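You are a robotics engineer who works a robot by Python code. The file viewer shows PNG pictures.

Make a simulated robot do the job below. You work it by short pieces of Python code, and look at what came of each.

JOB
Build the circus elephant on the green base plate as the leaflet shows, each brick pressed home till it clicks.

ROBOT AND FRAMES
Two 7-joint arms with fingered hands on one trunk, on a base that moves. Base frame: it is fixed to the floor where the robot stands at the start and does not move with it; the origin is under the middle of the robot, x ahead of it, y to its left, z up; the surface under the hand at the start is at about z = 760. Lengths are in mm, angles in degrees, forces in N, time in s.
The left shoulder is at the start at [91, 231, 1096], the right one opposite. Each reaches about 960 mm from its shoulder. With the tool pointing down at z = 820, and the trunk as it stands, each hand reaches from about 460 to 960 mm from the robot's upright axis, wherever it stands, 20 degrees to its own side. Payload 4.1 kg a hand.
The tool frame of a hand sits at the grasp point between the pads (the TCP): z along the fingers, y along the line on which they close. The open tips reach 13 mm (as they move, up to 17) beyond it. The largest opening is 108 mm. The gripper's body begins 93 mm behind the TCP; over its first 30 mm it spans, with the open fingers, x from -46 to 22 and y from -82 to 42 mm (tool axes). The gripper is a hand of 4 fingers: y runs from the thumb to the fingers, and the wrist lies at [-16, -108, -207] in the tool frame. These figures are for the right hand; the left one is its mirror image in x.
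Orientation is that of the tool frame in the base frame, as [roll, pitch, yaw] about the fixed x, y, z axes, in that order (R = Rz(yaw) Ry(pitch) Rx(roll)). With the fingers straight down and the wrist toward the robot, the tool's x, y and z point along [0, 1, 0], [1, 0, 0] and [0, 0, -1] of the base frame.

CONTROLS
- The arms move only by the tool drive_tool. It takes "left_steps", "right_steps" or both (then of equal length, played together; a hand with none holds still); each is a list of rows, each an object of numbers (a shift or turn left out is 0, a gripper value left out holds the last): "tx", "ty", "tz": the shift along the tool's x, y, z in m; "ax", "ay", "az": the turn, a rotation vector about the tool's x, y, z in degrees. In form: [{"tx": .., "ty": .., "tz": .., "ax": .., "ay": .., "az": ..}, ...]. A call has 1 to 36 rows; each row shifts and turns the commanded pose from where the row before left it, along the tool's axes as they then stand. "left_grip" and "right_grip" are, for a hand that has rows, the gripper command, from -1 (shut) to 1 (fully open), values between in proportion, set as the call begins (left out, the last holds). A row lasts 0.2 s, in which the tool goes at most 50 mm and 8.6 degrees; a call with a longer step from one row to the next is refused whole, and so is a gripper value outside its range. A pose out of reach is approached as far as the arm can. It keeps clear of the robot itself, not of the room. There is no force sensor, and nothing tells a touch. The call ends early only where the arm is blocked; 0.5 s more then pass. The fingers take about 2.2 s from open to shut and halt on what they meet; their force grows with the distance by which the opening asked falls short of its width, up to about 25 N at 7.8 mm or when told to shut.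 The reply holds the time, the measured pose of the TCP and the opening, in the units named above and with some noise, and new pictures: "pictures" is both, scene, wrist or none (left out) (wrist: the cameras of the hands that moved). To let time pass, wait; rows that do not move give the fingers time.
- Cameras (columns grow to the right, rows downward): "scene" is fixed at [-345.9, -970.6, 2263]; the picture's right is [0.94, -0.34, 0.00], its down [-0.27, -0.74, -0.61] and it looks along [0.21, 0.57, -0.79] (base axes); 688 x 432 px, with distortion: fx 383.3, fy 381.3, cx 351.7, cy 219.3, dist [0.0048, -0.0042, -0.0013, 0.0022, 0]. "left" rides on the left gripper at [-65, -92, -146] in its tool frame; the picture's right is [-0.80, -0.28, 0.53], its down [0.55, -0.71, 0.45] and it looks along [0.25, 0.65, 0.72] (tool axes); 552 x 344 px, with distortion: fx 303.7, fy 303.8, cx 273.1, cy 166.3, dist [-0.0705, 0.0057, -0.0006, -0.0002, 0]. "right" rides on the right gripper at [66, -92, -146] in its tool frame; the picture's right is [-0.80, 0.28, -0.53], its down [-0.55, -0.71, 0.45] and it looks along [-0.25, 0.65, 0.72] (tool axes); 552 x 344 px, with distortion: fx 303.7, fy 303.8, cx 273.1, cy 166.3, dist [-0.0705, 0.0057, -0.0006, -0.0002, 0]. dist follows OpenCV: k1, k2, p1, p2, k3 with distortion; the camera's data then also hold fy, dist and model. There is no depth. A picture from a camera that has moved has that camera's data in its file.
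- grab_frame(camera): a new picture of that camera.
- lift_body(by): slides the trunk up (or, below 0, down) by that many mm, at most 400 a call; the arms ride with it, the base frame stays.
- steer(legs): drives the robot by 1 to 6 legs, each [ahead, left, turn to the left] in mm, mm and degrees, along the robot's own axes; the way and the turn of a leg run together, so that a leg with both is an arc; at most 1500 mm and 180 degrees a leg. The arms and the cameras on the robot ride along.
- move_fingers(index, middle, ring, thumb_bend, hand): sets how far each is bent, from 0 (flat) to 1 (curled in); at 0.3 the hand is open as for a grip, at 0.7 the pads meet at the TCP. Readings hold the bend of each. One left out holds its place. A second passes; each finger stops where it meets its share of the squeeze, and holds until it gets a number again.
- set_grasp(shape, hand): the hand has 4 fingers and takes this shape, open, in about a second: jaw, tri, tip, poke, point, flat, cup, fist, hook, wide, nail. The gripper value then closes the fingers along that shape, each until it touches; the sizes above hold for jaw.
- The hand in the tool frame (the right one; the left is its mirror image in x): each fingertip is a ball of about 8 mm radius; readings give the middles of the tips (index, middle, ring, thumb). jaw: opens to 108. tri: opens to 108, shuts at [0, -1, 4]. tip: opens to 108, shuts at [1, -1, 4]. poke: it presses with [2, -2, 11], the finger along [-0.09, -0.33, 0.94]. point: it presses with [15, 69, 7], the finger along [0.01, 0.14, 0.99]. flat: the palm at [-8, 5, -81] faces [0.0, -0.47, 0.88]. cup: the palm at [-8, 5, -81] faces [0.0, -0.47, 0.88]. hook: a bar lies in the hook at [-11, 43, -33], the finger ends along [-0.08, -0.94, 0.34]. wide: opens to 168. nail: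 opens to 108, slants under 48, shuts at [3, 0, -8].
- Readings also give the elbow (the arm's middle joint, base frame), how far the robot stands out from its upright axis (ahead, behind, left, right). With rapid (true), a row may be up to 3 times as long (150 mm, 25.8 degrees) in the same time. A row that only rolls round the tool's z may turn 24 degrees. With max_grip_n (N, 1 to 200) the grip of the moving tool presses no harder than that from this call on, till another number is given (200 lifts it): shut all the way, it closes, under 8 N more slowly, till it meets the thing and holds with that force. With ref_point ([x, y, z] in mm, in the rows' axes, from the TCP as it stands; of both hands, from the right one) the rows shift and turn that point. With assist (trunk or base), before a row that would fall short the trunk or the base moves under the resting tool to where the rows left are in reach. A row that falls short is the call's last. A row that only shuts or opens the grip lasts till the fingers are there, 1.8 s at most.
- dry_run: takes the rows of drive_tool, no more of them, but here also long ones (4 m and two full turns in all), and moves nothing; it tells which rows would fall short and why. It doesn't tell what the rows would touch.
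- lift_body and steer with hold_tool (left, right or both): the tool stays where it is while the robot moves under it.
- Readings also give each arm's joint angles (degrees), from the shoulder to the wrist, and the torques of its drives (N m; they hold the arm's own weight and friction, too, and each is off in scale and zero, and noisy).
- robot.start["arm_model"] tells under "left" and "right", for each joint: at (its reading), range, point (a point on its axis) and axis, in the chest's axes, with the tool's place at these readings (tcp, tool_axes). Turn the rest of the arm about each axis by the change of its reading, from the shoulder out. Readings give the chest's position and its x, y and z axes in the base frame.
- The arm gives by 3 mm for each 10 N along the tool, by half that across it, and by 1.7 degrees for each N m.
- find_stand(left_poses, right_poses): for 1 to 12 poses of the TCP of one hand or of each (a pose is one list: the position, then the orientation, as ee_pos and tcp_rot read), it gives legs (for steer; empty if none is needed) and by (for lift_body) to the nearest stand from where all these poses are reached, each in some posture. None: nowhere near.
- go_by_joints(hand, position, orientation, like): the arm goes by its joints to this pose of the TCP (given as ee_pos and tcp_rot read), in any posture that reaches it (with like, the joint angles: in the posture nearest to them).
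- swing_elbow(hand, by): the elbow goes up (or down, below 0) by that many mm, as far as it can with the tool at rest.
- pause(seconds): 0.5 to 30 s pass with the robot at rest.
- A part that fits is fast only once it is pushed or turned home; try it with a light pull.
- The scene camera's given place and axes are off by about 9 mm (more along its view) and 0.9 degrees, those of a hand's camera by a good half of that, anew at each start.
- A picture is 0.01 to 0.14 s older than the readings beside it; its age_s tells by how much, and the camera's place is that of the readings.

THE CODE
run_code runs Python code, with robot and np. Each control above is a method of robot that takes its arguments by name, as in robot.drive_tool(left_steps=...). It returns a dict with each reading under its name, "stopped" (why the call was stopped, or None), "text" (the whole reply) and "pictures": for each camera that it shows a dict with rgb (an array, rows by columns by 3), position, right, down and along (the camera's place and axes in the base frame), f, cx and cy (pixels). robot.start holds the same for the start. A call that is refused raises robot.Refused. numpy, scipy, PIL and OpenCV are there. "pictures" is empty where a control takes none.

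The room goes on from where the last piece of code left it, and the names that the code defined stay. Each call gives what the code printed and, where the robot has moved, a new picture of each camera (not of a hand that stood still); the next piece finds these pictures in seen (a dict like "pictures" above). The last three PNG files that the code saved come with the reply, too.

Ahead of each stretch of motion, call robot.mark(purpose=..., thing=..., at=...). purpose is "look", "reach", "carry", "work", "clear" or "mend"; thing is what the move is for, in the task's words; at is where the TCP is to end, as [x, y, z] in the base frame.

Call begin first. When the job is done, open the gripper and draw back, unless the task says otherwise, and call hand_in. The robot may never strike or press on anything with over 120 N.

Request:
begin()

```text
The code runs in /workdir/runs/start0.
t: 0.0
left_ee_pos: [671.8, -5.9, 1073.6]
left_tcp_rot: [179.8, -0.1, 90.1]
left_width: 108.0
left_shape: jaw
left_bend: [0.3, 0.3, 0.3, 0.3]
left_fingertips: [[-8.4, 60.6, 4.8], [9.9, 61.8, 4.3], [27.4, 62.2, -0.1], [6.9, -60.5, 2.5]]
left_joint angles: [107.3, 41.4, -74.6, 78.4, -101.2, 81.4, -118.6]
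left_joint torques: [16.17, 3.13, 9.86, -3.32, 0.11, -0.98, -0.16]
left_elbow: [436.8, 319.5, 1242.0]
right_ee_pos: [341.4, -525.4, 1056.1]
right_tcp_rot: [179.8, -0.1, 90.0]
right_width: 107.7
right_shape: jaw
right_bend: [0.3, 0.3, 0.3, 0.3]
right_fingertips: [[9.3, 61.5, 4.0], [-9.8, 62.1, 4.1], [-27.9, 61.6, -0.7], [-7.3, -60.4, 2.1]]
right_joint angles: [-32.6, 78.9, 74.2, 135.5, 97.4, -93.0, 29.6]
right_joint torques: [1.91, 16.56, 7.41, -2.33, -1.09, 0.7, 0.0]
right_elbow: [-17.4, -613.7, 1046.6]
trunk travel left (down, up): [-575.0, 365.0]
robot x, y, heading: [-1.1, -2.7, -0.1]
stands out: [754.0, 290.0, 383.0, 693.0]
chest position: [-4.4, -6.6, 1070.8]
chest axes: [[1.0, -0.0002, 0.003], [0.0001, 1.0, 0.0062], [-0.003, -0.0062, 1.0]]
at 0 s; pictures: scene, right, left
```

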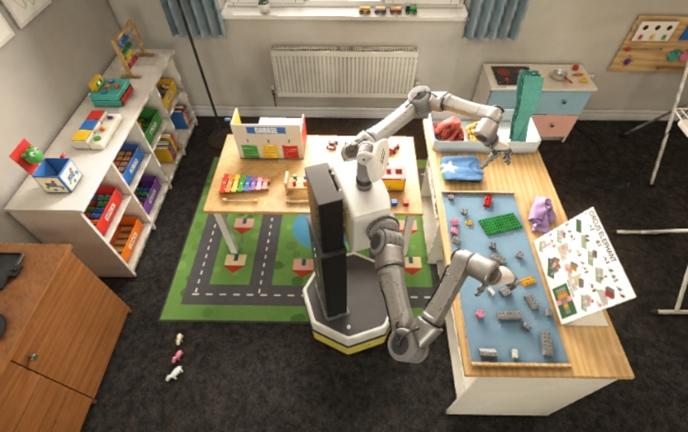

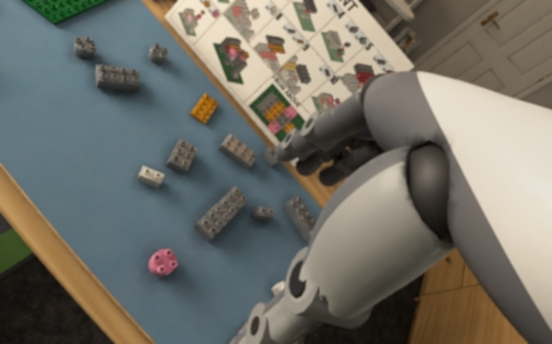

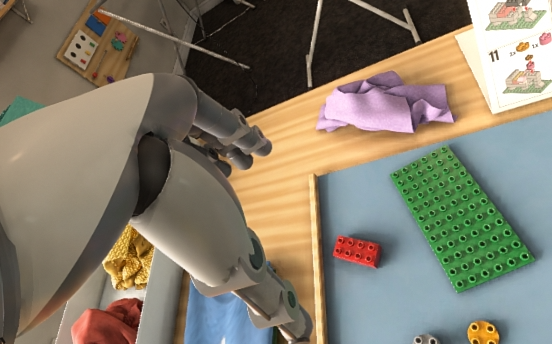

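```python
import numpy as np, cv2
from PIL import Image
print(robot.start.keys())
for k,v in robot.start['pictures'].items():
    print(k,{a:(b if a!='rgb' else b.shape) for a,b in v.items()})
print(robot.start['arm_model'])
def up(im,box,s,name):
    x0,y0,x1,y1=box
    Image.fromarray(cv2.resize(im[y0:y1,x0:x1],None,fx=s,fy=s,interpolation=cv2.INTER_CUBIC)).save(name)
P=robot.start['pictures']
up(P['scene']['rgb'],(420,170,660,390),5,'a.png')
up(P['right']['rgb'],(0,0,552,344),2.5,'b.png')
up(P['left']['rgb'],(0,0,552,344),2.5,'c.png')
```

```text
dict_keys(['stopped', 'text', 't', 'left_ee_pos', 'left_tcp_rot', 'left_width', 'left_shape', 'left_bend', 'left_fingertips', 'left_joint angles', 'left_joint torques', 'left_elbow', 'right_ee_pos', 'right_tcp_rot', 'right_width', 'right_shape', 'right_bend', 'right_fingertips', 'right_joint angles', 'right_joint torques', 'right_elbow', 'trunk travel left (down, up)', 'robot x, y, heading', 'stands out', 'chest position', 'chest axes', 'pictures', 'arm_model'])
scene {'position': array([-345.9, -970.6, 2263. ]), 'right': array([ 0.9411, -0.3382,  0.    ]), 'down': array([-0.2677, -0.745 , -0.6109]), 'along': array([ 0.2066,  0.5749, -0.7917]), 'f': 383.3, 'cx': 351.7, 'cy': 219.3, 'fy': 381.3, 'dist': array([ 0.0048, -0.0042, -0.0013,  0.0022,  0.    ]), 'model': 'radial', 'age_s': 0.081, 'rgb': (432, 688, 3)}
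right {'position': array([ 248.7, -458.1, 1201. ]), 'right': array([ 0.281 , -0.7997,  0.5305]), 'down': array([-0.7057, -0.5468, -0.4504]), 'along': array([ 0.6503, -0.2479, -0.718 ]), 'f': 303.7, 'cx': 273.1, 'cy': 166.3, 'fy': 303.8, 'dist': array([-0.0705,  0.0057, -0.0006, -0.0002,  0.    ]), 'model': 'radial', 'age_s': 0.108, 'rgb': (344, 552, 3)}
left {'position': array([ 580. ,  -71.9, 1218.7]), 'right': array([-0.282 , -0.7978, -0.5328]), 'down': array([-0.7055,  0.5489, -0.4483]), 'along': array([ 0.6502,  0.2495, -0.7177]), 'f': 303.7, 'cx': 273.1, 'cy': 166.3, 'fy': 303.8, 'dist': array([-0.0705,  0.0057, -0.0006, -0.0002,  0.    ]), 'model': 'radial', 'age_s': 0.088, 'rgb': (344, 552, 3)}
{'left': {'at': [107.28, 41.44, -74.65, 78.39, -101.16, 81.41, -118.56], 'range': [[-66.0, 170.0], [-23.0, 147.0], [-147.0, 147.0], [2.0, 144.0], [-164.0, 164.0], [-115.0, 115.0], [-172.0, 172.0]], 'point': [[73.1, 172.3, -3.3], [94.0, 237.7, 23.1], [194.1, 273.9, 66.3], [437.2, 328.3, 170.0], [511.8, 252.5, 199.3], [571.3, 26.5, 204.1], [604.2, 26.1, 160.1]], 'axis': [[-0.0009, -0.9572, -0.2896], [-0.2943, -0.2765, 0.9148], [-0.8717, -0.3147, -0.3755], [0.3875, 0.0262, -0.9215], [-0.4692, 0.8661, -0.1727], [0.7035, 0.4847, 0.5197], [-0.5978, 0.0083, 0.8016]], 'slides': [False, False, False, False, False, False, False], 'tcp': [678.5, 8.1, -3.2], 'tool_axes': [[-0.0011, 0.9999, -0.0112], [1.0, 0.001, -0.005], [-0.005, -0.0112, -0.9999]]}, 'right': {'at': [-32.61, 78.88, 74.23, 135.5, 97.39, -93.01, 29.58], 'range': [[-66.0, 170.0], [-23.0, 147.0], [-147.0, 147.0], [2.0, 144.0], [-164.0, 164.0], [-115.0, 115.0], [-172.0, 172.0]], 'point': [[73.2, -159.0, -1.3], [61.4, -231.6, 2.5], [32.0, -341.8, -10.7], [-14.9, -607.4, -20.1], [65.1, -581.8, 51.3], [240.1, -526.1, 196.0], [273.0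, -526.6, 151.9]], 'axis': [[0.0009, -0.9535, 0.3015], [-0.8408, 0.1625, 0.5164], [-0.2559, -0.9599, -0.1147], [-0.6795, 0.0942, 0.7276], [0.6645, 0.4995, 0.5559], [0.3959, -0.8662, 0.305], [0.5981, -0.0089, -0.8014]], 'slides': [False, False, False, False, False, False, False], 'tcp': [347.4, -512.3, -11.7], 'tool_axes': [[-0.0002, 0.9999, -0.0113], [1.0, 0.0002, -0.0047], [-0.0047, -0.0113, -0.9999]]}}
at 0 s; pictures: a.png, b.png, c.png
```

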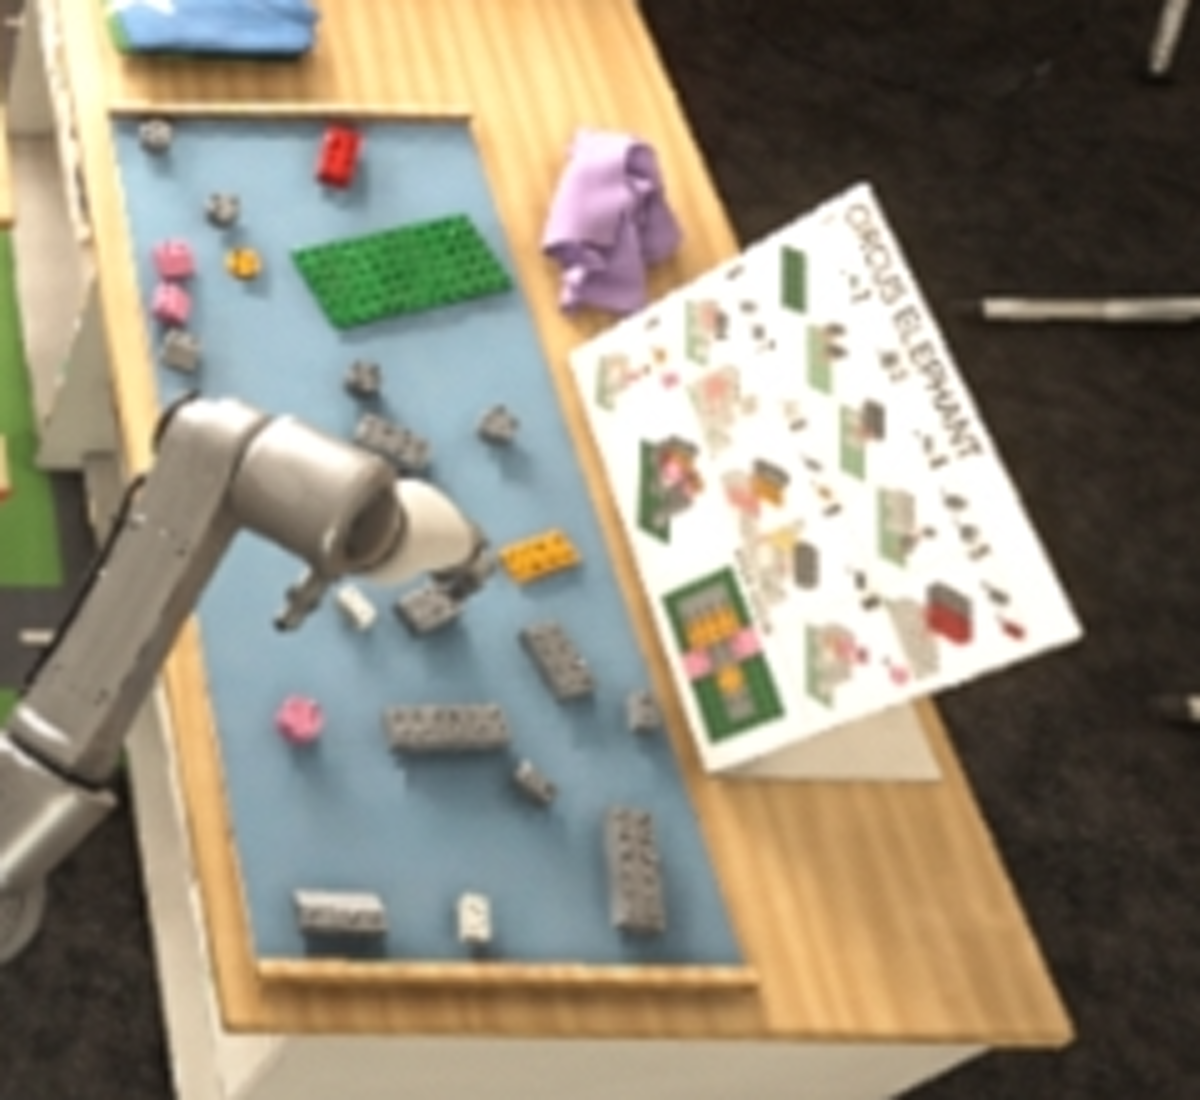

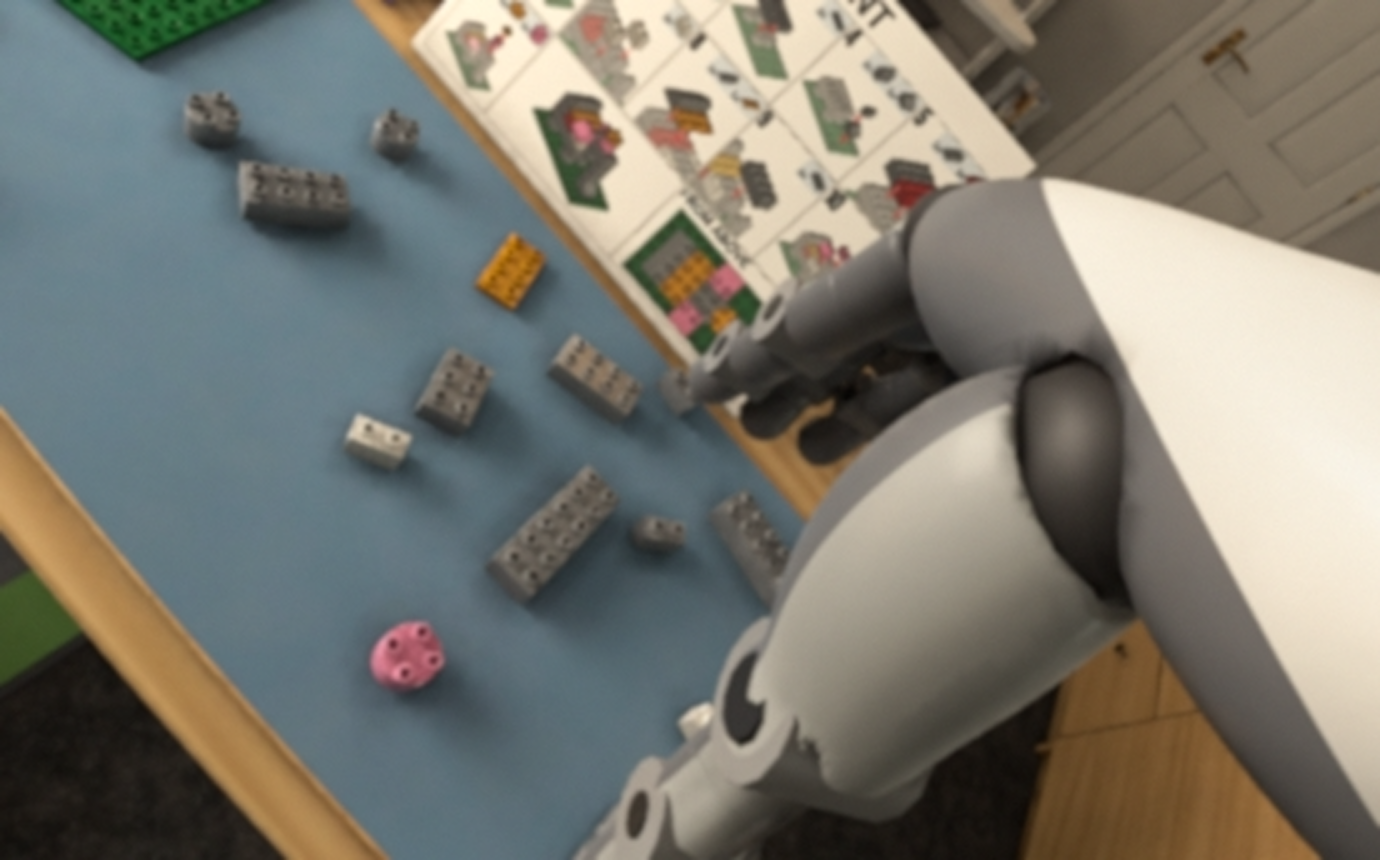

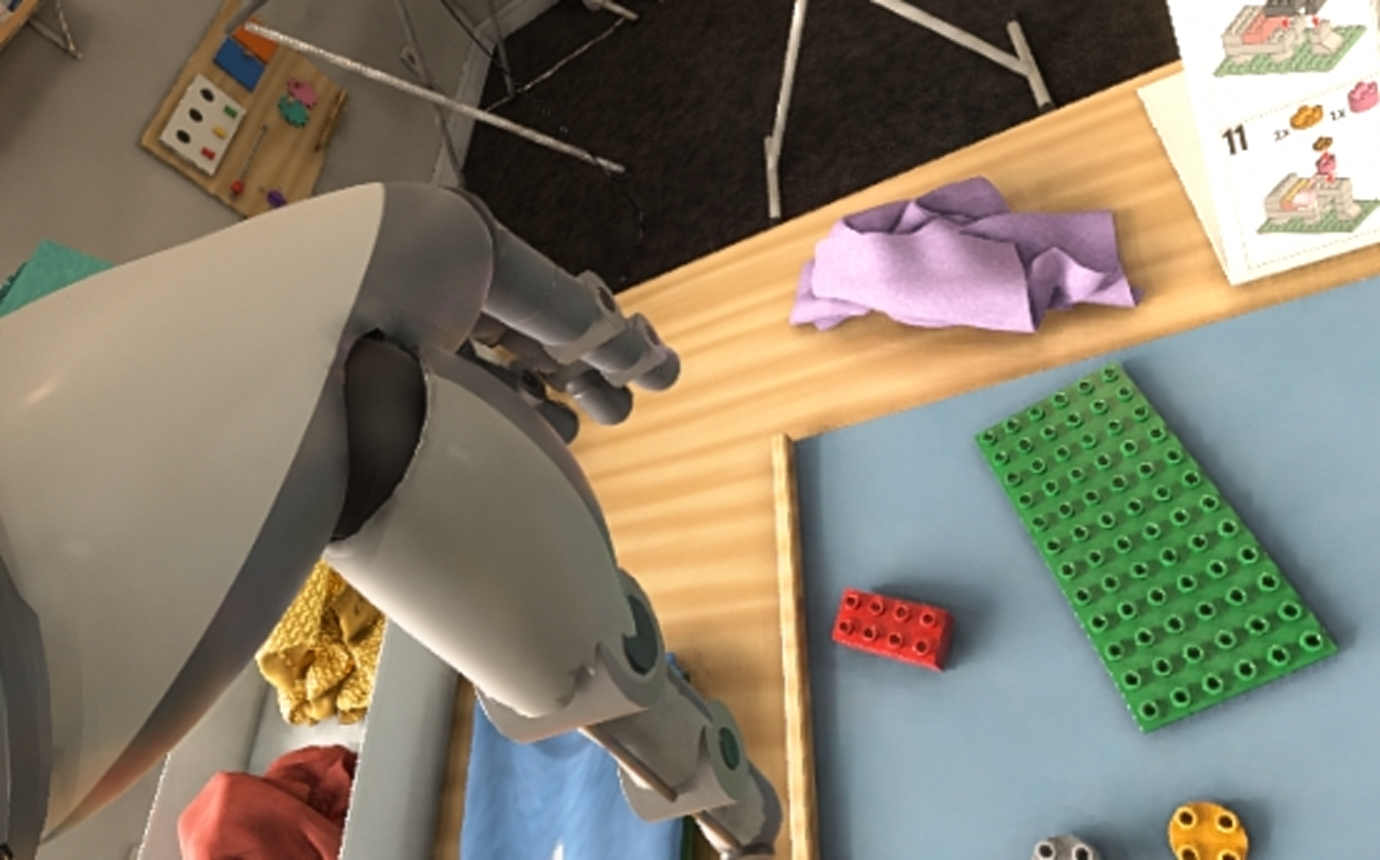

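```python
from scipy.spatial.transform import Rotation as Rot
def Kof(c): return np.array([[c['f'],0,c['cx']],[0,c['fy'],c['cy']],[0,0,1.]])
def Rof(c): return np.array([c['right'],c['down'],c['along']],float)
def ray(c,uv):
    uv=np.array(uv,float).reshape(-1,1,2)
    n=cv2.undistortPointsIter(uv,Kof(c),np.array(c['dist'],float),None,None,(3,50,1e-9)).reshape(-1,2) if hasattr(cv2,'undistortPointsIter') else cv2.undistortPoints(uv,Kof(c),np.array(c['dist'],float)).reshape(-1,2)
    d=np.c_[n,np.ones(len(n))]@Rof(c)
    return d/np.linalg.norm(d,axis=1,keepdims=True)
def onz(c,uv,z):
    d=ray(c,uv); p=np.array(c['position'],float)
    return p+d*((z-p[2])/d[:,2])[:,None]
def proj(c,X):
    X=np.array(X,float).reshape(-1,3)
    q=(X-np.array(c['position']))@Rof(c).T
    x=q[:,0]/q[:,2];y=q[:,1]/q[:,2];r2=x*x+y*y
    k1,k2,p1,p2,k3=c['dist']
    f=1+k1*r2+k2*r2*r2+k3*r2**3
    xd=x*f+2*p1*x*y+p2*(r2+2*x*x); yd=y*f+p1*(r2+2*y*y)+2*p2*x*y
    return np.c_[c['f']*xd+c['cx'],c['fy']*yd+c['cy']]
def tri(obs):
    A=np.zeros((3,3));b=np.zeros(3)
    for c,uv in obs:
        d=ray(c,uv)[0];M=np.eye(3)-np.outer(d,d);A+=M;b+=M@np.array(c['position'])
    X=np.linalg.solve(A,b)
    return X,[np.round(proj(c,X)[0]-np.array(uv),1) for c,uv in obs]
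np.set_printoptions(suppress=True,precision=1,linewidth=160)
S,L,R=P['scene'],P['left'],P['right']
def sc(u,v): return [420+(u+.5)/5-.5,170+(v+.5)/5-.5]
def w(u,v): return [(u+.5)/2.5-.5,(v+.5)/2.5-.5]
for nm,a,b in [('pl1',(294,255),(1145,730)),('pl2',(467,214),(977,437)),('pl3',(513,283),(1118,362)),('pl4',(340,328),(1337,650)),('leaf bl',(572,355),(1234,283))]:
    print(nm,tri([(S,sc(*a)),(L,w(*b))]),onz(S,sc(*a),765),onz(L,w(*b),765))
print('leaf bl',tri([(S,sc(572,355)),(R,w(413,42))]))
print('leaf tr',tri([(S,sc(1082,634)),(R,w(1036,165))]))
print('leaf br',onz(S,sc(708,770),760))
print('pink',tri([(S,sc(300,715)),(R,w(413,650))]))
for nm,a in [('mat1',(112,115)),('mat2',(472,120)),('mat3',(755,975)),('mat4',(260,965)),('tab',(225,1030)),('tab',(1072,1045))]: print(nm,onz(S,sc(*a),765))
for z in (900,950,1000,1050): print(z,onz(S,sc(864,183),z),onz(S,sc(1082,634),z))
```

```text
pl1 (array([647.1, -80.9, 732.3]), [array([-0.4, -0.1]), array([ 0.1, -1.7])]) [[ 627.6 -101.2  765. ]] [[641. -79. 765.]]
pl2 (array([846.5, -95.4, 731.8]), [array([ 0.7, -0.2]), array([0.5, 1.9])]) [[ 816.7 -114.3  765. ]] [[831.8 -94.8 765. ]]
pl3 (array([ 829.6, -192.9,  745.3]), [array([ 1. , -0.3]), array([1. , 2.7])]) [[ 808.6 -203.1  765. ]] [[ 824.1 -189.6  765. ]]
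pl4 (array([ 637.2, -179.6,  740.1]), [array([-0.2, -0. ]), array([-0.1, -1. ])]) [[ 622.2 -193.   765. ]] [[ 633.4 -173.4  765. ]]
leaf bl (array([ 838.2, -280.9,  736. ]), [array([ 1. , -0.3]), array([1.1, 2.5])]) [[ 810.3 -294.2  765. ]] [[ 827.3 -270.2  765. ]]
leaf bl (array([ 814.2, -274.5,  766.5]), [array([-1.7, -3.6]), array([6. , 7.6])])
leaf tr (array([ 823.7, -720.2, 1014.4]), [array([ 0.8, -4.1]), array([0.1, 8. ])])
leaf br [[ 666.3 -676.9  760. ]]
pink (array([ 393.9, -515.3,  732.8]), [array([ 0.3, -0. ]), array([-0.5,  0.5])])
mat1 [[547.2 124.2 765. ]]
mat2 [[894.2  -8.6 765. ]]
mat3 [[ 589.7 -825.6  765. ]]
mat4 [[ 240.2 -692.5  765. ]]
tab [[ 190.7 -725.8  765. ]]
tab [[ 776.5 -947.2  765. ]]
900 [[1074.2 -283.4  900. ]] [[ 914.8 -710.1  900. ]]
950 [[1022.1 -308.6  950. ]] [[ 868.5 -719.7  950. ]]
1000 [[ 970.  -333.8 1000. ]] [[ 822.3 -729.2 1000. ]]
1050 [[ 917.9 -359.  1050. ]] [[ 776.  -738.8 1050. ]]
at 0 s; pictures: none, as the robot has not moved
```

```python
from scipy.optimize import least_squares
def adj(c,p):
    c=dict(c); Rm=Rof(c)@Rot.from_rotvec(np.radians(p[3:6])).as_matrix().T
    c['position']=np.array(c['position'])+p[:3]; c['right'],c['down'],c['along']=Rm; return c
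prs=[((294,255),'L',(1145,730),0),((467,214),'L',(977,437),0),((513,283),'L',(1118,362),0),((340,328),'L',(1337,650),0),((572,355),'L',(1234,283),2),
((243,262),'L',(1210,838),8),((339,150),'L',(891,622),18),((340,328),'R',(140,58),0),((572,355),'R',(413,42),2),((300,714),'R',(413,650),18),((540,555),'R',(511,269),8),((447,718),'R',(556,527),18),((556,655),'R',(597,372),18),((497,420),'R',(398,127),18)]
def res(p):
    s=adj(S,p[:6]);l=adj(L,p[6:12]);r=adj(R,p[12:18]);o=[]
    for a,k,b,h in prs:
        X=onz(l if k=='L' else r,w(*b),p[18]+h); o+=list((proj(s,X)[0]-sc(*a))/0.7)
    o+=list(tri([(s,sc(1082,634)),(r,w(1036,165))])[1][0]*0)
    o+=list(p[:3]/9)+list(p[3:6]/.9)+list(p[6:9]/4)+list(p[9:12]/.4)+list(p[12:15]/4)+list(p[15:18]/.4)+[(p[18]-763)/3]
    return np.array(o)
sol=least_squares(res,np.r_[np.zeros(18),763]);print(sol.x,np.round(sol.fun[:28],1))
S2=adj(S,sol.x[:6]);L2=adj(L,sol.x[6:12]);R2=adj(R,sol.x[12:18])
TR=tri([(S2,sc(1082,634)),(R2,w(1036,165))]);print(TR)
BL=onz(S2,sc(572,355),765)[0];BR=onz(S2,sc(708,770),765)[0];print(BL,BR,np.linalg.norm(BL-BR))
e=(BR-BL)/np.linalg.norm(BR-BL)
for z in (980,990,1000,1010,1020,1030):
    a=onz(S2,sc(864,183),z)[0];b=onz(S2,sc(1082,634),z)[0];print(z,a,b,np.linalg.norm(a-b),(a-BL)@e,(b-BR)@e,np.linalg.norm(b-BR))
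for nm,a in [('mat1',(112,115)),('mat2',(472,120)),('mat3',(755,975)),('mat4',(260,965)),('tab',(225,1030)),('tab',(1072,1045))]: print(nm,onz(S2,sc(*a),765))
```

```text
[ -0.3  -1.7   1.2   0.4  -0.4   0.5  -2.4   2.9   1.9   0.1   0.1   0.3   2.5  -2.6  -4.4  -0.3   0.   -0.7 764.3] [-0.6 -0.4 -0.   0.4  1.   1.5 -0.9  0.1 -0.8 -1.6  0.8 -0.3  1.3  0.8 -0.6 -1.1 -1.1 -0.3  0.7  0.9 -0.9 -0.5 -0.8  1.1  1.  -0.4  1.  -0.2]
(array([ 816.6, -715.7, 1023.3]), [array([ 0.1, -0.2]), array([0. , 0.4])])
[ 824.3 -271.   765. ] [ 676.4 -660.   765. ] 416.1949572875309
980 [1008.3 -299.3  980. ] [ 856.4 -707.3  980. ] 435.371559694858 -38.955919866947106 -19.790472591365532 284.40386265042565
990 [ 997.7 -304.5  990. ] [ 847.1 -709.4  990. ] 431.9814457814694 -30.307372243804096 -14.531952019788141 286.70610078369776
1000 [ 987.2 -309.8 1000. ] [ 837.7 -711.4 1000. ] 428.59133186808094 -21.658824620661004 -9.273431448210529 289.6534778576386
1010 [ 976.7 -315.  1010. ] [ 828.3 -713.5 1010. ] 425.20121795469237 -13.010276997517996 -4.014910876633137 293.2265406060358
1020 [ 966.1 -320.2 1020. ] [ 819.  -715.6 1020. ] 421.81110404130413 -4.361729374375095 1.2436096949444677 297.4027385026318
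1030 [ 955.6 -325.5 1030. ] [ 809.6 -717.6 1030. ] 418.4209901279157 4.286818248767815 6.50213026652186 302.1570642799376
mat1 [[556.1 149.7 765. ]]
mat2 [[908.7  19.3 765. ]]
mat3 [[ 602.9 -809.4  765. ]]
mat4 [[ 249.9 -678.6  765. ]]
tab [[ 200.2 -712.5  765. ]]
tab [[ 792.  -930.2  765. ]]
at 0 s; pictures: none, as the robot has not moved
```

```python
import time
nv=np.array([np.cos(np.radians(-20.7)),np.sin(np.radians(-20.7)),0]);tv=np.array([-nv[1],nv[0],0]);zv=np.array([0,0,1.])
LBL=np.array([824.3,-271,765]);LU=-tv;LV=(nv*151+zv*256);LV/=np.linalg.norm(LV);LN=np.cross(LU,LV);print(LN)
def Rrpy(r): return Rot.from_euler('xyz',r,degrees=True).as_matrix()
def rpy(Rm): return Rot.from_matrix(Rm).as_euler('xyz',degrees=True)
def Rdown(h,tilt=0,side=0):
    # tool y heading h, fingers tilted forward by tilt
    return Rrpy([180,0,90+h])@Rot.from_euler('x',-tilt,degrees=True).as_matrix()@Rot.from_euler('y',side,degrees=True).as_matrix()
CAM={'left':dict(p=np.array([-65,-92,-146.]),R=np.array([[-0.80,-0.28,0.53],[0.55,-0.71,0.45],[0.25,0.65,0.72]])),'right':{}}
for h in ('left','right'):
    Rt=Rrpy(robot.start[h+'_tcp_rot']);c=P[h]
    CAM[h]=dict(p=Rt.T@(c['position']-np.array(robot.start[h+'_ee_pos'])),R=Rof(c)@Rt);print(CAM[h]['p'],np.round(CAM[h]['R'],3).tolist())
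def camat(h,p,Rt):
    c=dict(P[h]);c['position']=np.array(p)+Rt@CAM[h]['p'];c['right'],c['down'],c['along']=CAM[h]['R']@Rt.T;return c
def lookpose(h,target,dist,Rt,px):
    c=camat(h,[0,0,0],Rt);d=ray(c,px)[0]
    return np.array(target)-d*dist-Rt@CAM[h]['p']
cmd={h:(np.array(robot.start[h+'_ee_pos'],float),Rrpy(robot.start[h+'_tcp_rot'])) for h in('left','right')}
def rows_between(p0,R0,poses):
    out=[]
    for p,Rm in poses:
        d=R0.T@(p-p0)/1000;a=np.degrees(Rot.from_matrix(R0.T@Rm).as_rotvec())
        out.append(dict(tx=float(d[0]),ty=float(d[1]),tz=float(d[2]),ax=float(a[0]),ay=float(a[1]),az=float(a[2])));p0,R0=p,Rm
    return out
views=[]
for u,hd in((80,-25),(210,-28),(340,-32)):
    Rt=Rdown(hd,22);T=LBL+LU*u+LV*140
    p=lookpose('left',T,245,Rt,(410,172));views.append((p,Rt))
    c=camat('left',p,Rt)
    print(p,rpy(Rt),'clr open',[(round((p+Rt@np.array(q)-LBL)@LN)) for q in([-9,62,4],[28,62,0],[28,78,-30],[0,8,4],[28,44,-30])])
    print(proj(c,[LBL+LU*(u+a)+LV*b for a in(-75,75) for b in (5,270)]).tolist())
print(robot.dry_run(left_steps=rows_between(*cmd['left'],views))['text'])
print(robot.find_stand(left_poses=[list(map(float,np.r_[p,rpy(Rt)])) for p,Rt in views])['text'])
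```

```text
[-0.8  0.3  0.5]
[ -65.6  -91.4 -145.5] [[-0.798, -0.285, 0.53], [0.549, -0.706, 0.447], [0.247, 0.648, 0.72]]
[  67.6  -92.2 -145.1] [[-0.799, 0.283, -0.531], [-0.548, -0.707, 0.447], [-0.249, 0.648, 0.72]]
[ 858.8 -270.4  943.5] [158.   0.  65.] clr open [23, 24, 38, 55, 58]
[[427.56031460587684, 367.7063610699614], [233.0769041034615, 96.23175710934157], [604.4084378871796, 262.7323796507421], [386.9975997401551, -26.087138051259387]]
[ 818.1 -392.   943.5] [158.  -0.  62.] clr open [19, 18, 33, 51, 53]
[[434.3777262324753, 370.2415986885349], [229.92664690718112, 100.0082883377011], [603.27089718906, 256.27847764759844], [380.89482096736657, -22.550535940462197]]
[ 779.2 -513.9  943.5] [158.   0.  58.] clr open [15, 12, 26, 45, 46]
[[443.90029836137523, 373.1242962215148], [225.92419148509913, 105.018762657619], [601.0268140050918, 247.9343227840831], [372.882165858259, -17.77200392634549]]
left hand would fall short: row 1, 2, 3 (row 1: joint 4 at its end (1 is at the shoulder); short by 36.0 mm and 3.0 degrees; no clear posture reaches the last pose from here; it does with the base 141.0 mm ahead and -141.0 to the left; with assist the robot looks for a place from which the rows are in reach)
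left fingertips at the last pose, as now bent (base frame): [[824.0, -551.0, 961.0], [835.0, -535.0, 961.0], [843.0, -519.0, 965.0], [736.0, -477.0, 917.0]]
legs: [[150.0, -225.0, 0.0]]
by: 0.0
at 0 s; pictures: scene
```

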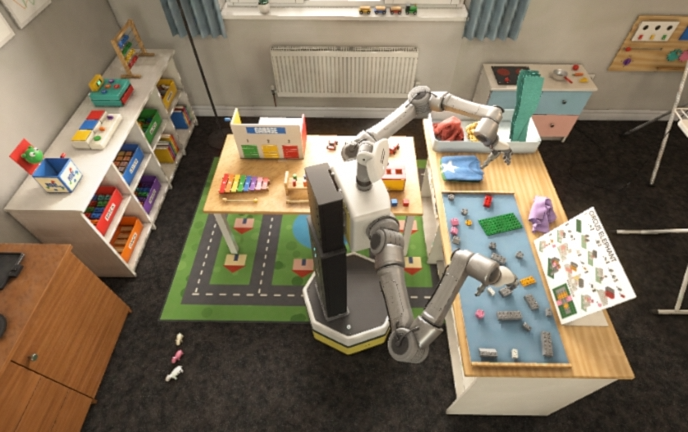

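```python
up(seen['scene']['rgb'],(280,200,500,425),5,'a.png')
im=np.array(Image.open('a.png'))
def dr(X,col):
    for u,v in proj(S2,X): cv2.circle(im,(int((u-280+.5)*5),int((v-200+.5)*5)),3,col,-1)
a=np.radians(np.arange(0,360,10))
dr(np.c_[290*np.cos(a),290*np.sin(a),0*a+250],(255,0,0))
dr(np.c_[290*np.cos(a),290*np.sin(a),0*a],(255,255,0))
dr([nv*439+tv*t for t in range(-600,400,30)],(0,255,255))
Image.fromarray(im).save('a.png')
print(onz(S2,(447,414),0)@np.array([nv,tv]).T, onz(S2,(464,376),765)@np.array([nv,tv]).T)
```

```text
[[ 527.2 -575.8]] [[ 436.6 -597.2]]
at 0 s; pictures: a.png
```

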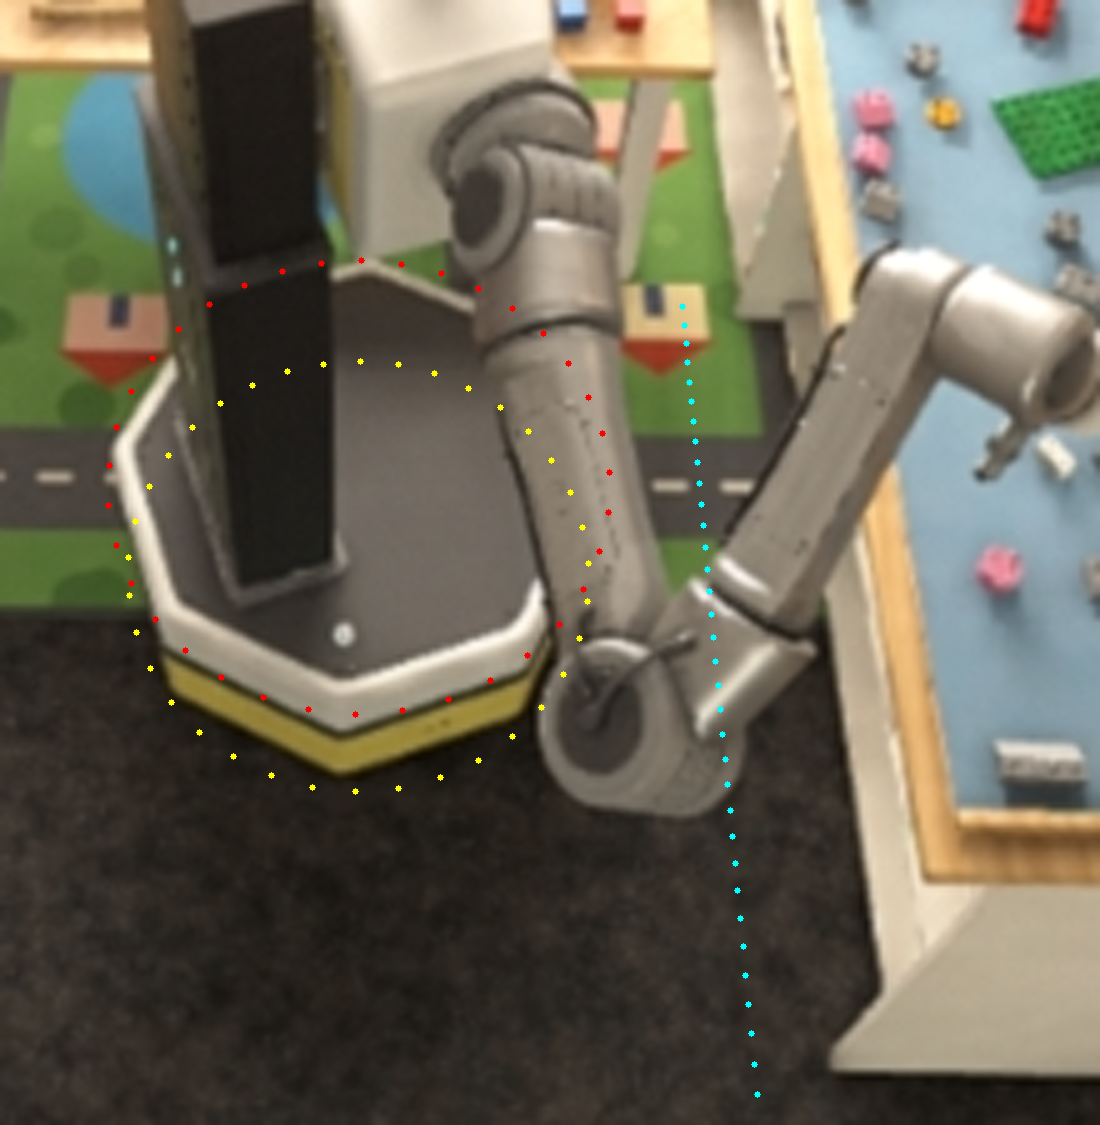

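```python
xy=nv*80-tv*20
a=np.radians(10.35);leg=np.array([[np.cos(a),-np.sin(a)],[np.sin(a),np.cos(a)]])@xy[:2]
robot.mark(purpose='look',thing='leaflet',at=[float(x) for x in views[0][0]])
r=robot.steer(legs=[[float(leg[0]),float(leg[1]),-20.7]]);print(r['text'])
last=r
cmd={h:(np.array(r[h+'_ee_pos'],float),Rrpy(r[h+'_tcp_rot'])) for h in('left','right')}
```

```text
t: 2.1
left_ee_pos: [695.6, -289.0, 1071.6]
left_tcp_rot: [-180.0, -0.1, 69.4]
left_width: 108.0
left_shape: jaw
left_bend: [0.3, 0.3, 0.3, 0.3]
left_fingertips: [[-8.4, 60.6, 4.8], [9.9, 61.8, 4.3], [27.4, 62.2, -0.1], [6.9, -60.5, 2.5]]
left_joint angles: [107.3, 42.7, -74.4, 79.9, -101.1, 81.5, -118.1]
left_joint torques: [15.79, 4.27, 10.1, -2.88, 0.09, -0.93, -0.22]
left_elbow: [585.0, 108.5, 1248.6]
right_ee_pos: [202.6, -658.7, 1056.3]
right_tcp_rot: [179.9, -0.2, 69.3]
right_width: 107.7
right_shape: jaw
right_bend: [0.3, 0.3, 0.3, 0.3]
right_fingertips: [[9.3, 61.5, 4.0], [-9.8, 62.1, 4.1], [-27.9, 61.6, -0.7], [-7.3, -60.4, 2.1]]
right_joint angles: [-32.5, 79.0, 75.5, 136.5, 98.1, -93.8, 30.6]
right_joint torques: [1.74, 16.25, 7.05, -2.37, -1.19, 0.71, -0.02]
right_elbow: [-168.0, -614.6, 1046.1]
trunk travel left (down, up): [-575.0, 365.0]
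robot x, y, heading: [68.4, -48.5, -20.8]
stands out: [756.0, 289.0, 385.0, 699.0]
chest position: [64.9, -59.6, 1068.6]
chest axes: [[0.9357, -0.3527, -0.0028], [0.3527, 0.9356, 0.0116], [-0.0015, -0.0119, 0.9999]]
at 2 s; pictures: scene, right, left
```

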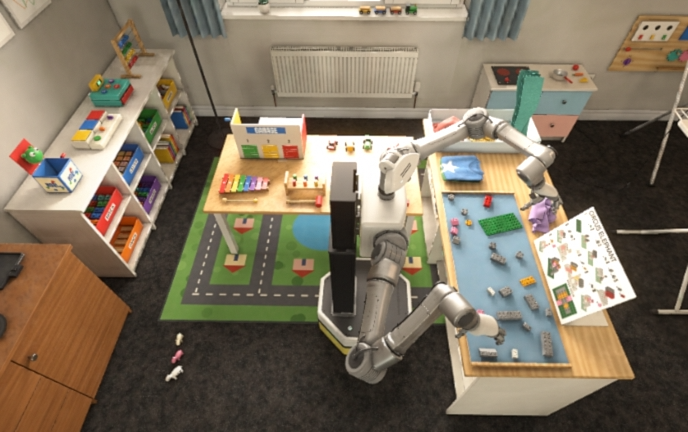

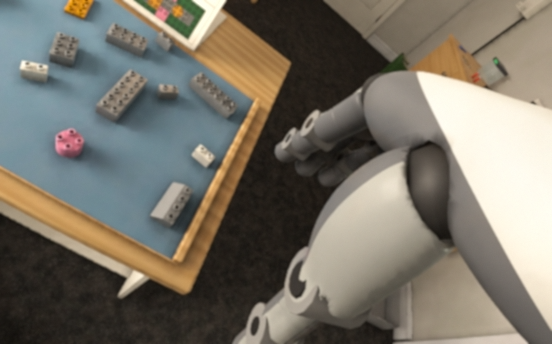

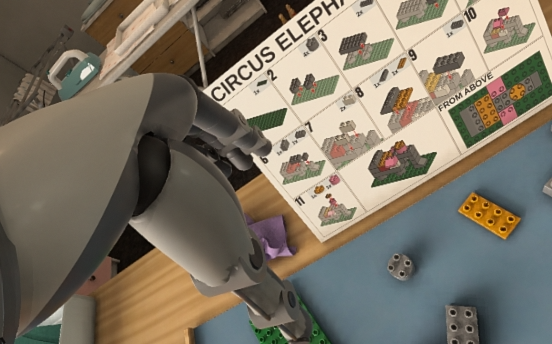

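```python
LOG=[]
def avg(cam,n=4):
    cs=[robot.grab_frame(camera=cam)['pictures'][cam] for i in range(n)]
    c=dict(cs[0]);c['rgb']=np.mean([x['rgb'].astype(np.float32) for x in cs],0)
    for k in('position','right','down','along'): c[k]=np.mean([x[k] for x in cs],0)
    c['sd']=np.std([x['position'] for x in cs],0);c['name']=cam
    return c
def rect(c,O,U,V,ur,vr,s,interp=cv2.INTER_CUBIC):
    us=np.arange(ur[0],ur[1],1/s);vs=np.arange(vr[1],vr[0],-1/s)
    uu,vv=np.meshgrid(us,vs);X=O+uu[...,None]*U+vv[...,None]*V
    m=proj(c,X.reshape(-1,3)).reshape(*uu.shape,2).astype(np.float32)
    return cv2.remap(c['rgb'].astype(np.float32),m[...,0],m[...,1],interp)
def sv(im,name): Image.fromarray(np.clip(im,0,255).astype(np.uint8)).save(name)
t0=time.time();cL1=avg('left');cR1=avg('right');cS1=avg('scene');print(time.time()-t0,cL1['sd'])
sv(rect(cL1,LBL,LU,LV,(-20,440),(-20,310),3,cv2.INTER_LANCZOS4),'a.png')
sv(cv2.resize(cR1['rgb'][:300,:300],None,fx=4,fy=4,interpolation=cv2.INTER_CUBIC),'b.png')
```

```text
7.44766092300415 [0. 0. 0.]
at 2 s; pictures: a.png, b.png
```

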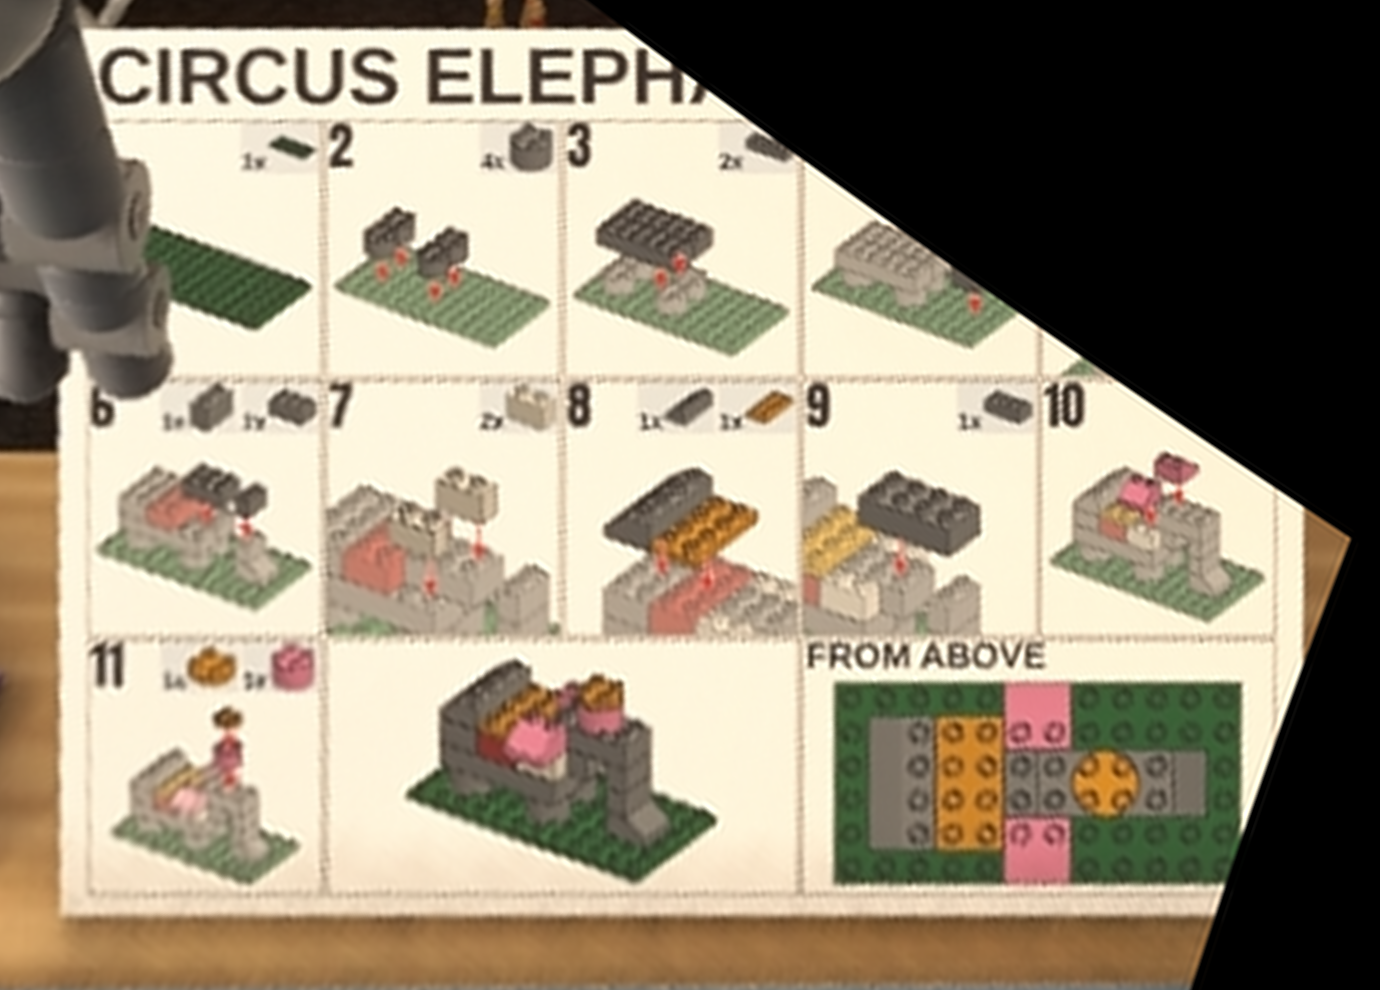

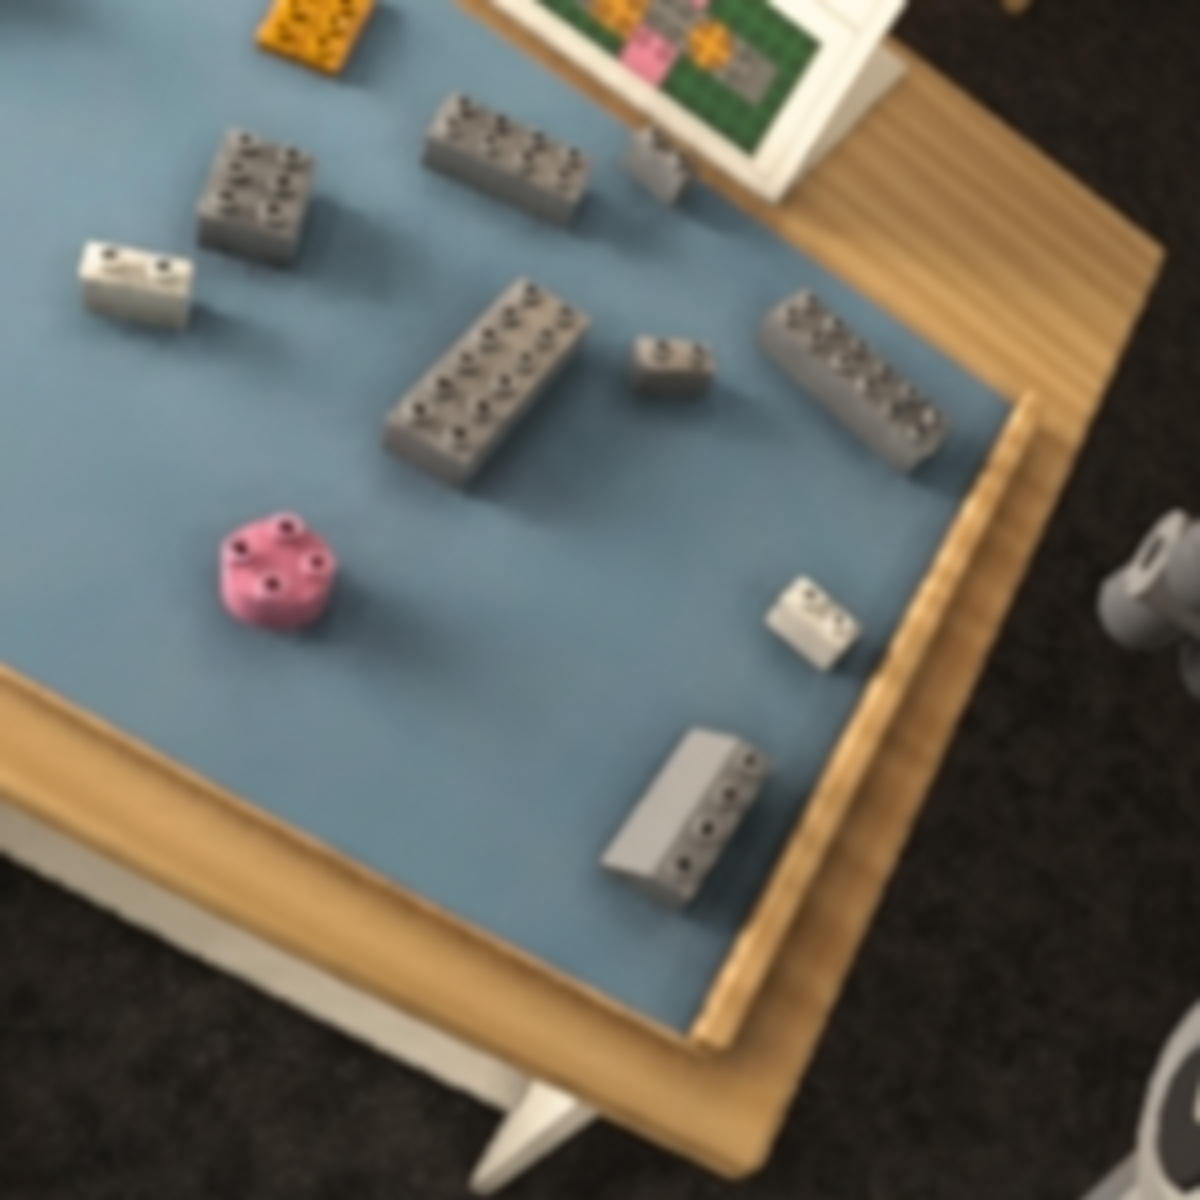

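```python
from scipy.spatial.transform import Slerp
def plan(p0,R0,wps,v=42.,wv=7.5,blend=25.,ease=True):
    # flowing path through waypoints (corners rounded), returns list of poses, one per row
    ps=[np.array(p0,float)]+[np.array(p,float) for p,_ in wps];Rs=Rot.from_matrix([R0]+[r for _,r in wps])
    seg=[max(np.linalg.norm(ps[i+1]-ps[i])/v,np.degrees((Rs[i].inv()*Rs[i+1]).magnitude())/wv,1e-3) for i in range(len(wps))]
    T=np.r_[0,np.cumsum(seg)];sl=Slerp(T,Rs);ps=np.array(ps)
    def pos(t): return np.array([np.interp(t,T,ps[:,k]) for k in range(3)])
    n=int(np.ceil(T[-1]-1e-6));n=max(n,1)
    if ease and n>=3:
        n=int(np.ceil(T[-1]+1.0));wt=np.ones(n);wt[0]=.6;wt[-1]=.4
    else: wt=np.ones(n)
    ts=np.cumsum(wt)/wt.sum()*T[-1];out=[]
    for t in ts:
        t=min(t,T[-1]);h=min(blend/v,t,T[-1]-t)
        out.append((np.mean([pos(t+x) for x in np.linspace(-h,h,7)],0),sl(t).as_matrix()))
    return out
def meas(h,r=None):
    r=r or last
    return np.array(r[h+'_ee_pos'],float),Rrpy(r[h+'_tcp_rot'])
def report(r,hs):
    for h in hs:
        p,Rm=meas(h,r);e=p-cmd[h][0];a=np.degrees(Rot.from_matrix(Rm@cmd[h][1].T).as_rotvec())
        print(f"{h} t={r['t']} pos {p} rot {r[h+'_tcp_rot']} err {e} aerr {np.round(a,2).tolist()} w {r[h+'_width']} q {r[h+'_joint angles']} stopped {r['stopped']}")
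def drive(paths,grips={},quiet=False,**kw):
    global last
    n=max(len(v) for v in paths.values());args={}
    for h,v in paths.items():
        v=list(v)+[v[-1]]*(n-len(v));paths[h]=v
    for i in range(0,n,36):
        args={h+'_steps':rows_between(*cmd[h],v[i:i+36]) for h,v in paths.items()}
        for h,g in grips.items():
            if g is not None: args[h+'_grip']=float(g)
        r=robot.drive_tool(**args,**kw);last=r
        for h,v in paths.items(): cmd[h]=v[i:i+36][-1]
        if r['stopped']:
            print('STOPPED',r['text']);break
    if not quiet: report(r,paths.keys())
    return r
def go(h,wps,grip=None,quiet=False,v=42.,wv=7.5,blend=25.,**kw):
    return drive({h:plan(*cmd[h],wps,v,wv,blend)},{h:grip},quiet,**kw)
def dry(h,wps,start=None):
    pl=plan(*cmd[h],wps,v=90,wv=20,ease=False)
    t=robot.dry_run(**{h+'_steps':rows_between(*cmd[h],pl)})['text'];print(len(pl),t.split('\n')[0]);return t
def g_of(wd): return wd/54.-1
Rt=Rdown(-32,20);T=LBL+LU*285+LV*178
p=lookpose('left',T,250,Rt,(405,165));c=camat('left',p,Rt)
print(p,[(round((p+Rt@np.array(q)-LBL)@LN)) for q in([-9,40,4],[28,40,0],[28,62,-30],[-9,62,4])])
print(proj(c,[LBL+LU*a+LV*b for a,b in((165,265),(405,265),(405,95),(165,95),(405,10),(90,180),(90,95))]))
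dry('left',[(p,Rt)]);VIEW1=(p,Rt)
```

```text
[ 811.9 -465.8  976.4] [32, 29, 38, 18]
[[215.1 177.2]
 [448.9 -19.1]
 [591.  148.2]
 [351.  342.8]
 [652.6 231.4]
 [212.2 315.4]
 [278.2 394.8]]
3 every row is in reach
at 2 s; pictures: scene
```

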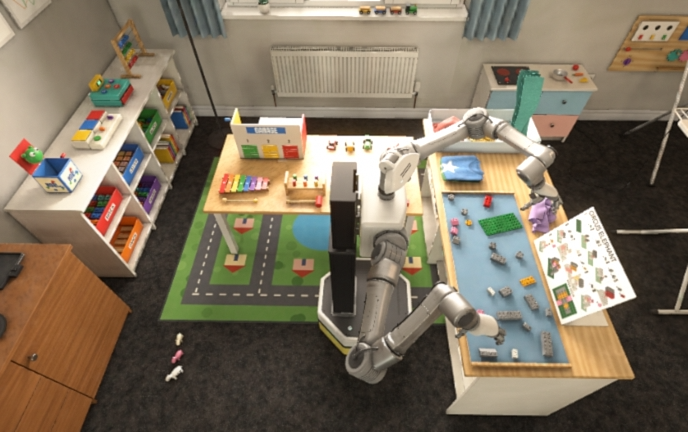

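```python
Rt=Rdown(-34,20);T=LBL+LU*312+LV*188
p=lookpose('left',T,252,Rt,(405,165));c=camat('left',p,Rt)
print(p,[(round((p+Rt@np.array(q)-LBL)@LN)) for q in([-9,40,4],[28,40,0],[28,62,-30],[-9,62,4])])
robot.mark(purpose='look',thing='leaflet',at=p.tolist())
go('left',[(p,Rt)],grip=-0.1,v=35)
cL2=avg('left',3)
sv(rect(cL2,LBL,LU,LV,(160,420),(90,280),5.5,cv2.INTER_LANCZOS4),'a.png')
```

```text
[ 809.6 -492.   986.3] [31, 27, 36, 18]
left t=5.0 pos [ 810.  -489.6  985.8] rot [159.9, -0.2, 55.9] err [ 0.4  2.4 -0.5] aerr [0.11, -0.19, -0.1] w 48.5 q [100.5, 15.3, -76.6, 40.6, -117.4, 47.6, -134.3] stopped None
at 5 s; pictures: scene, left, a.png
```

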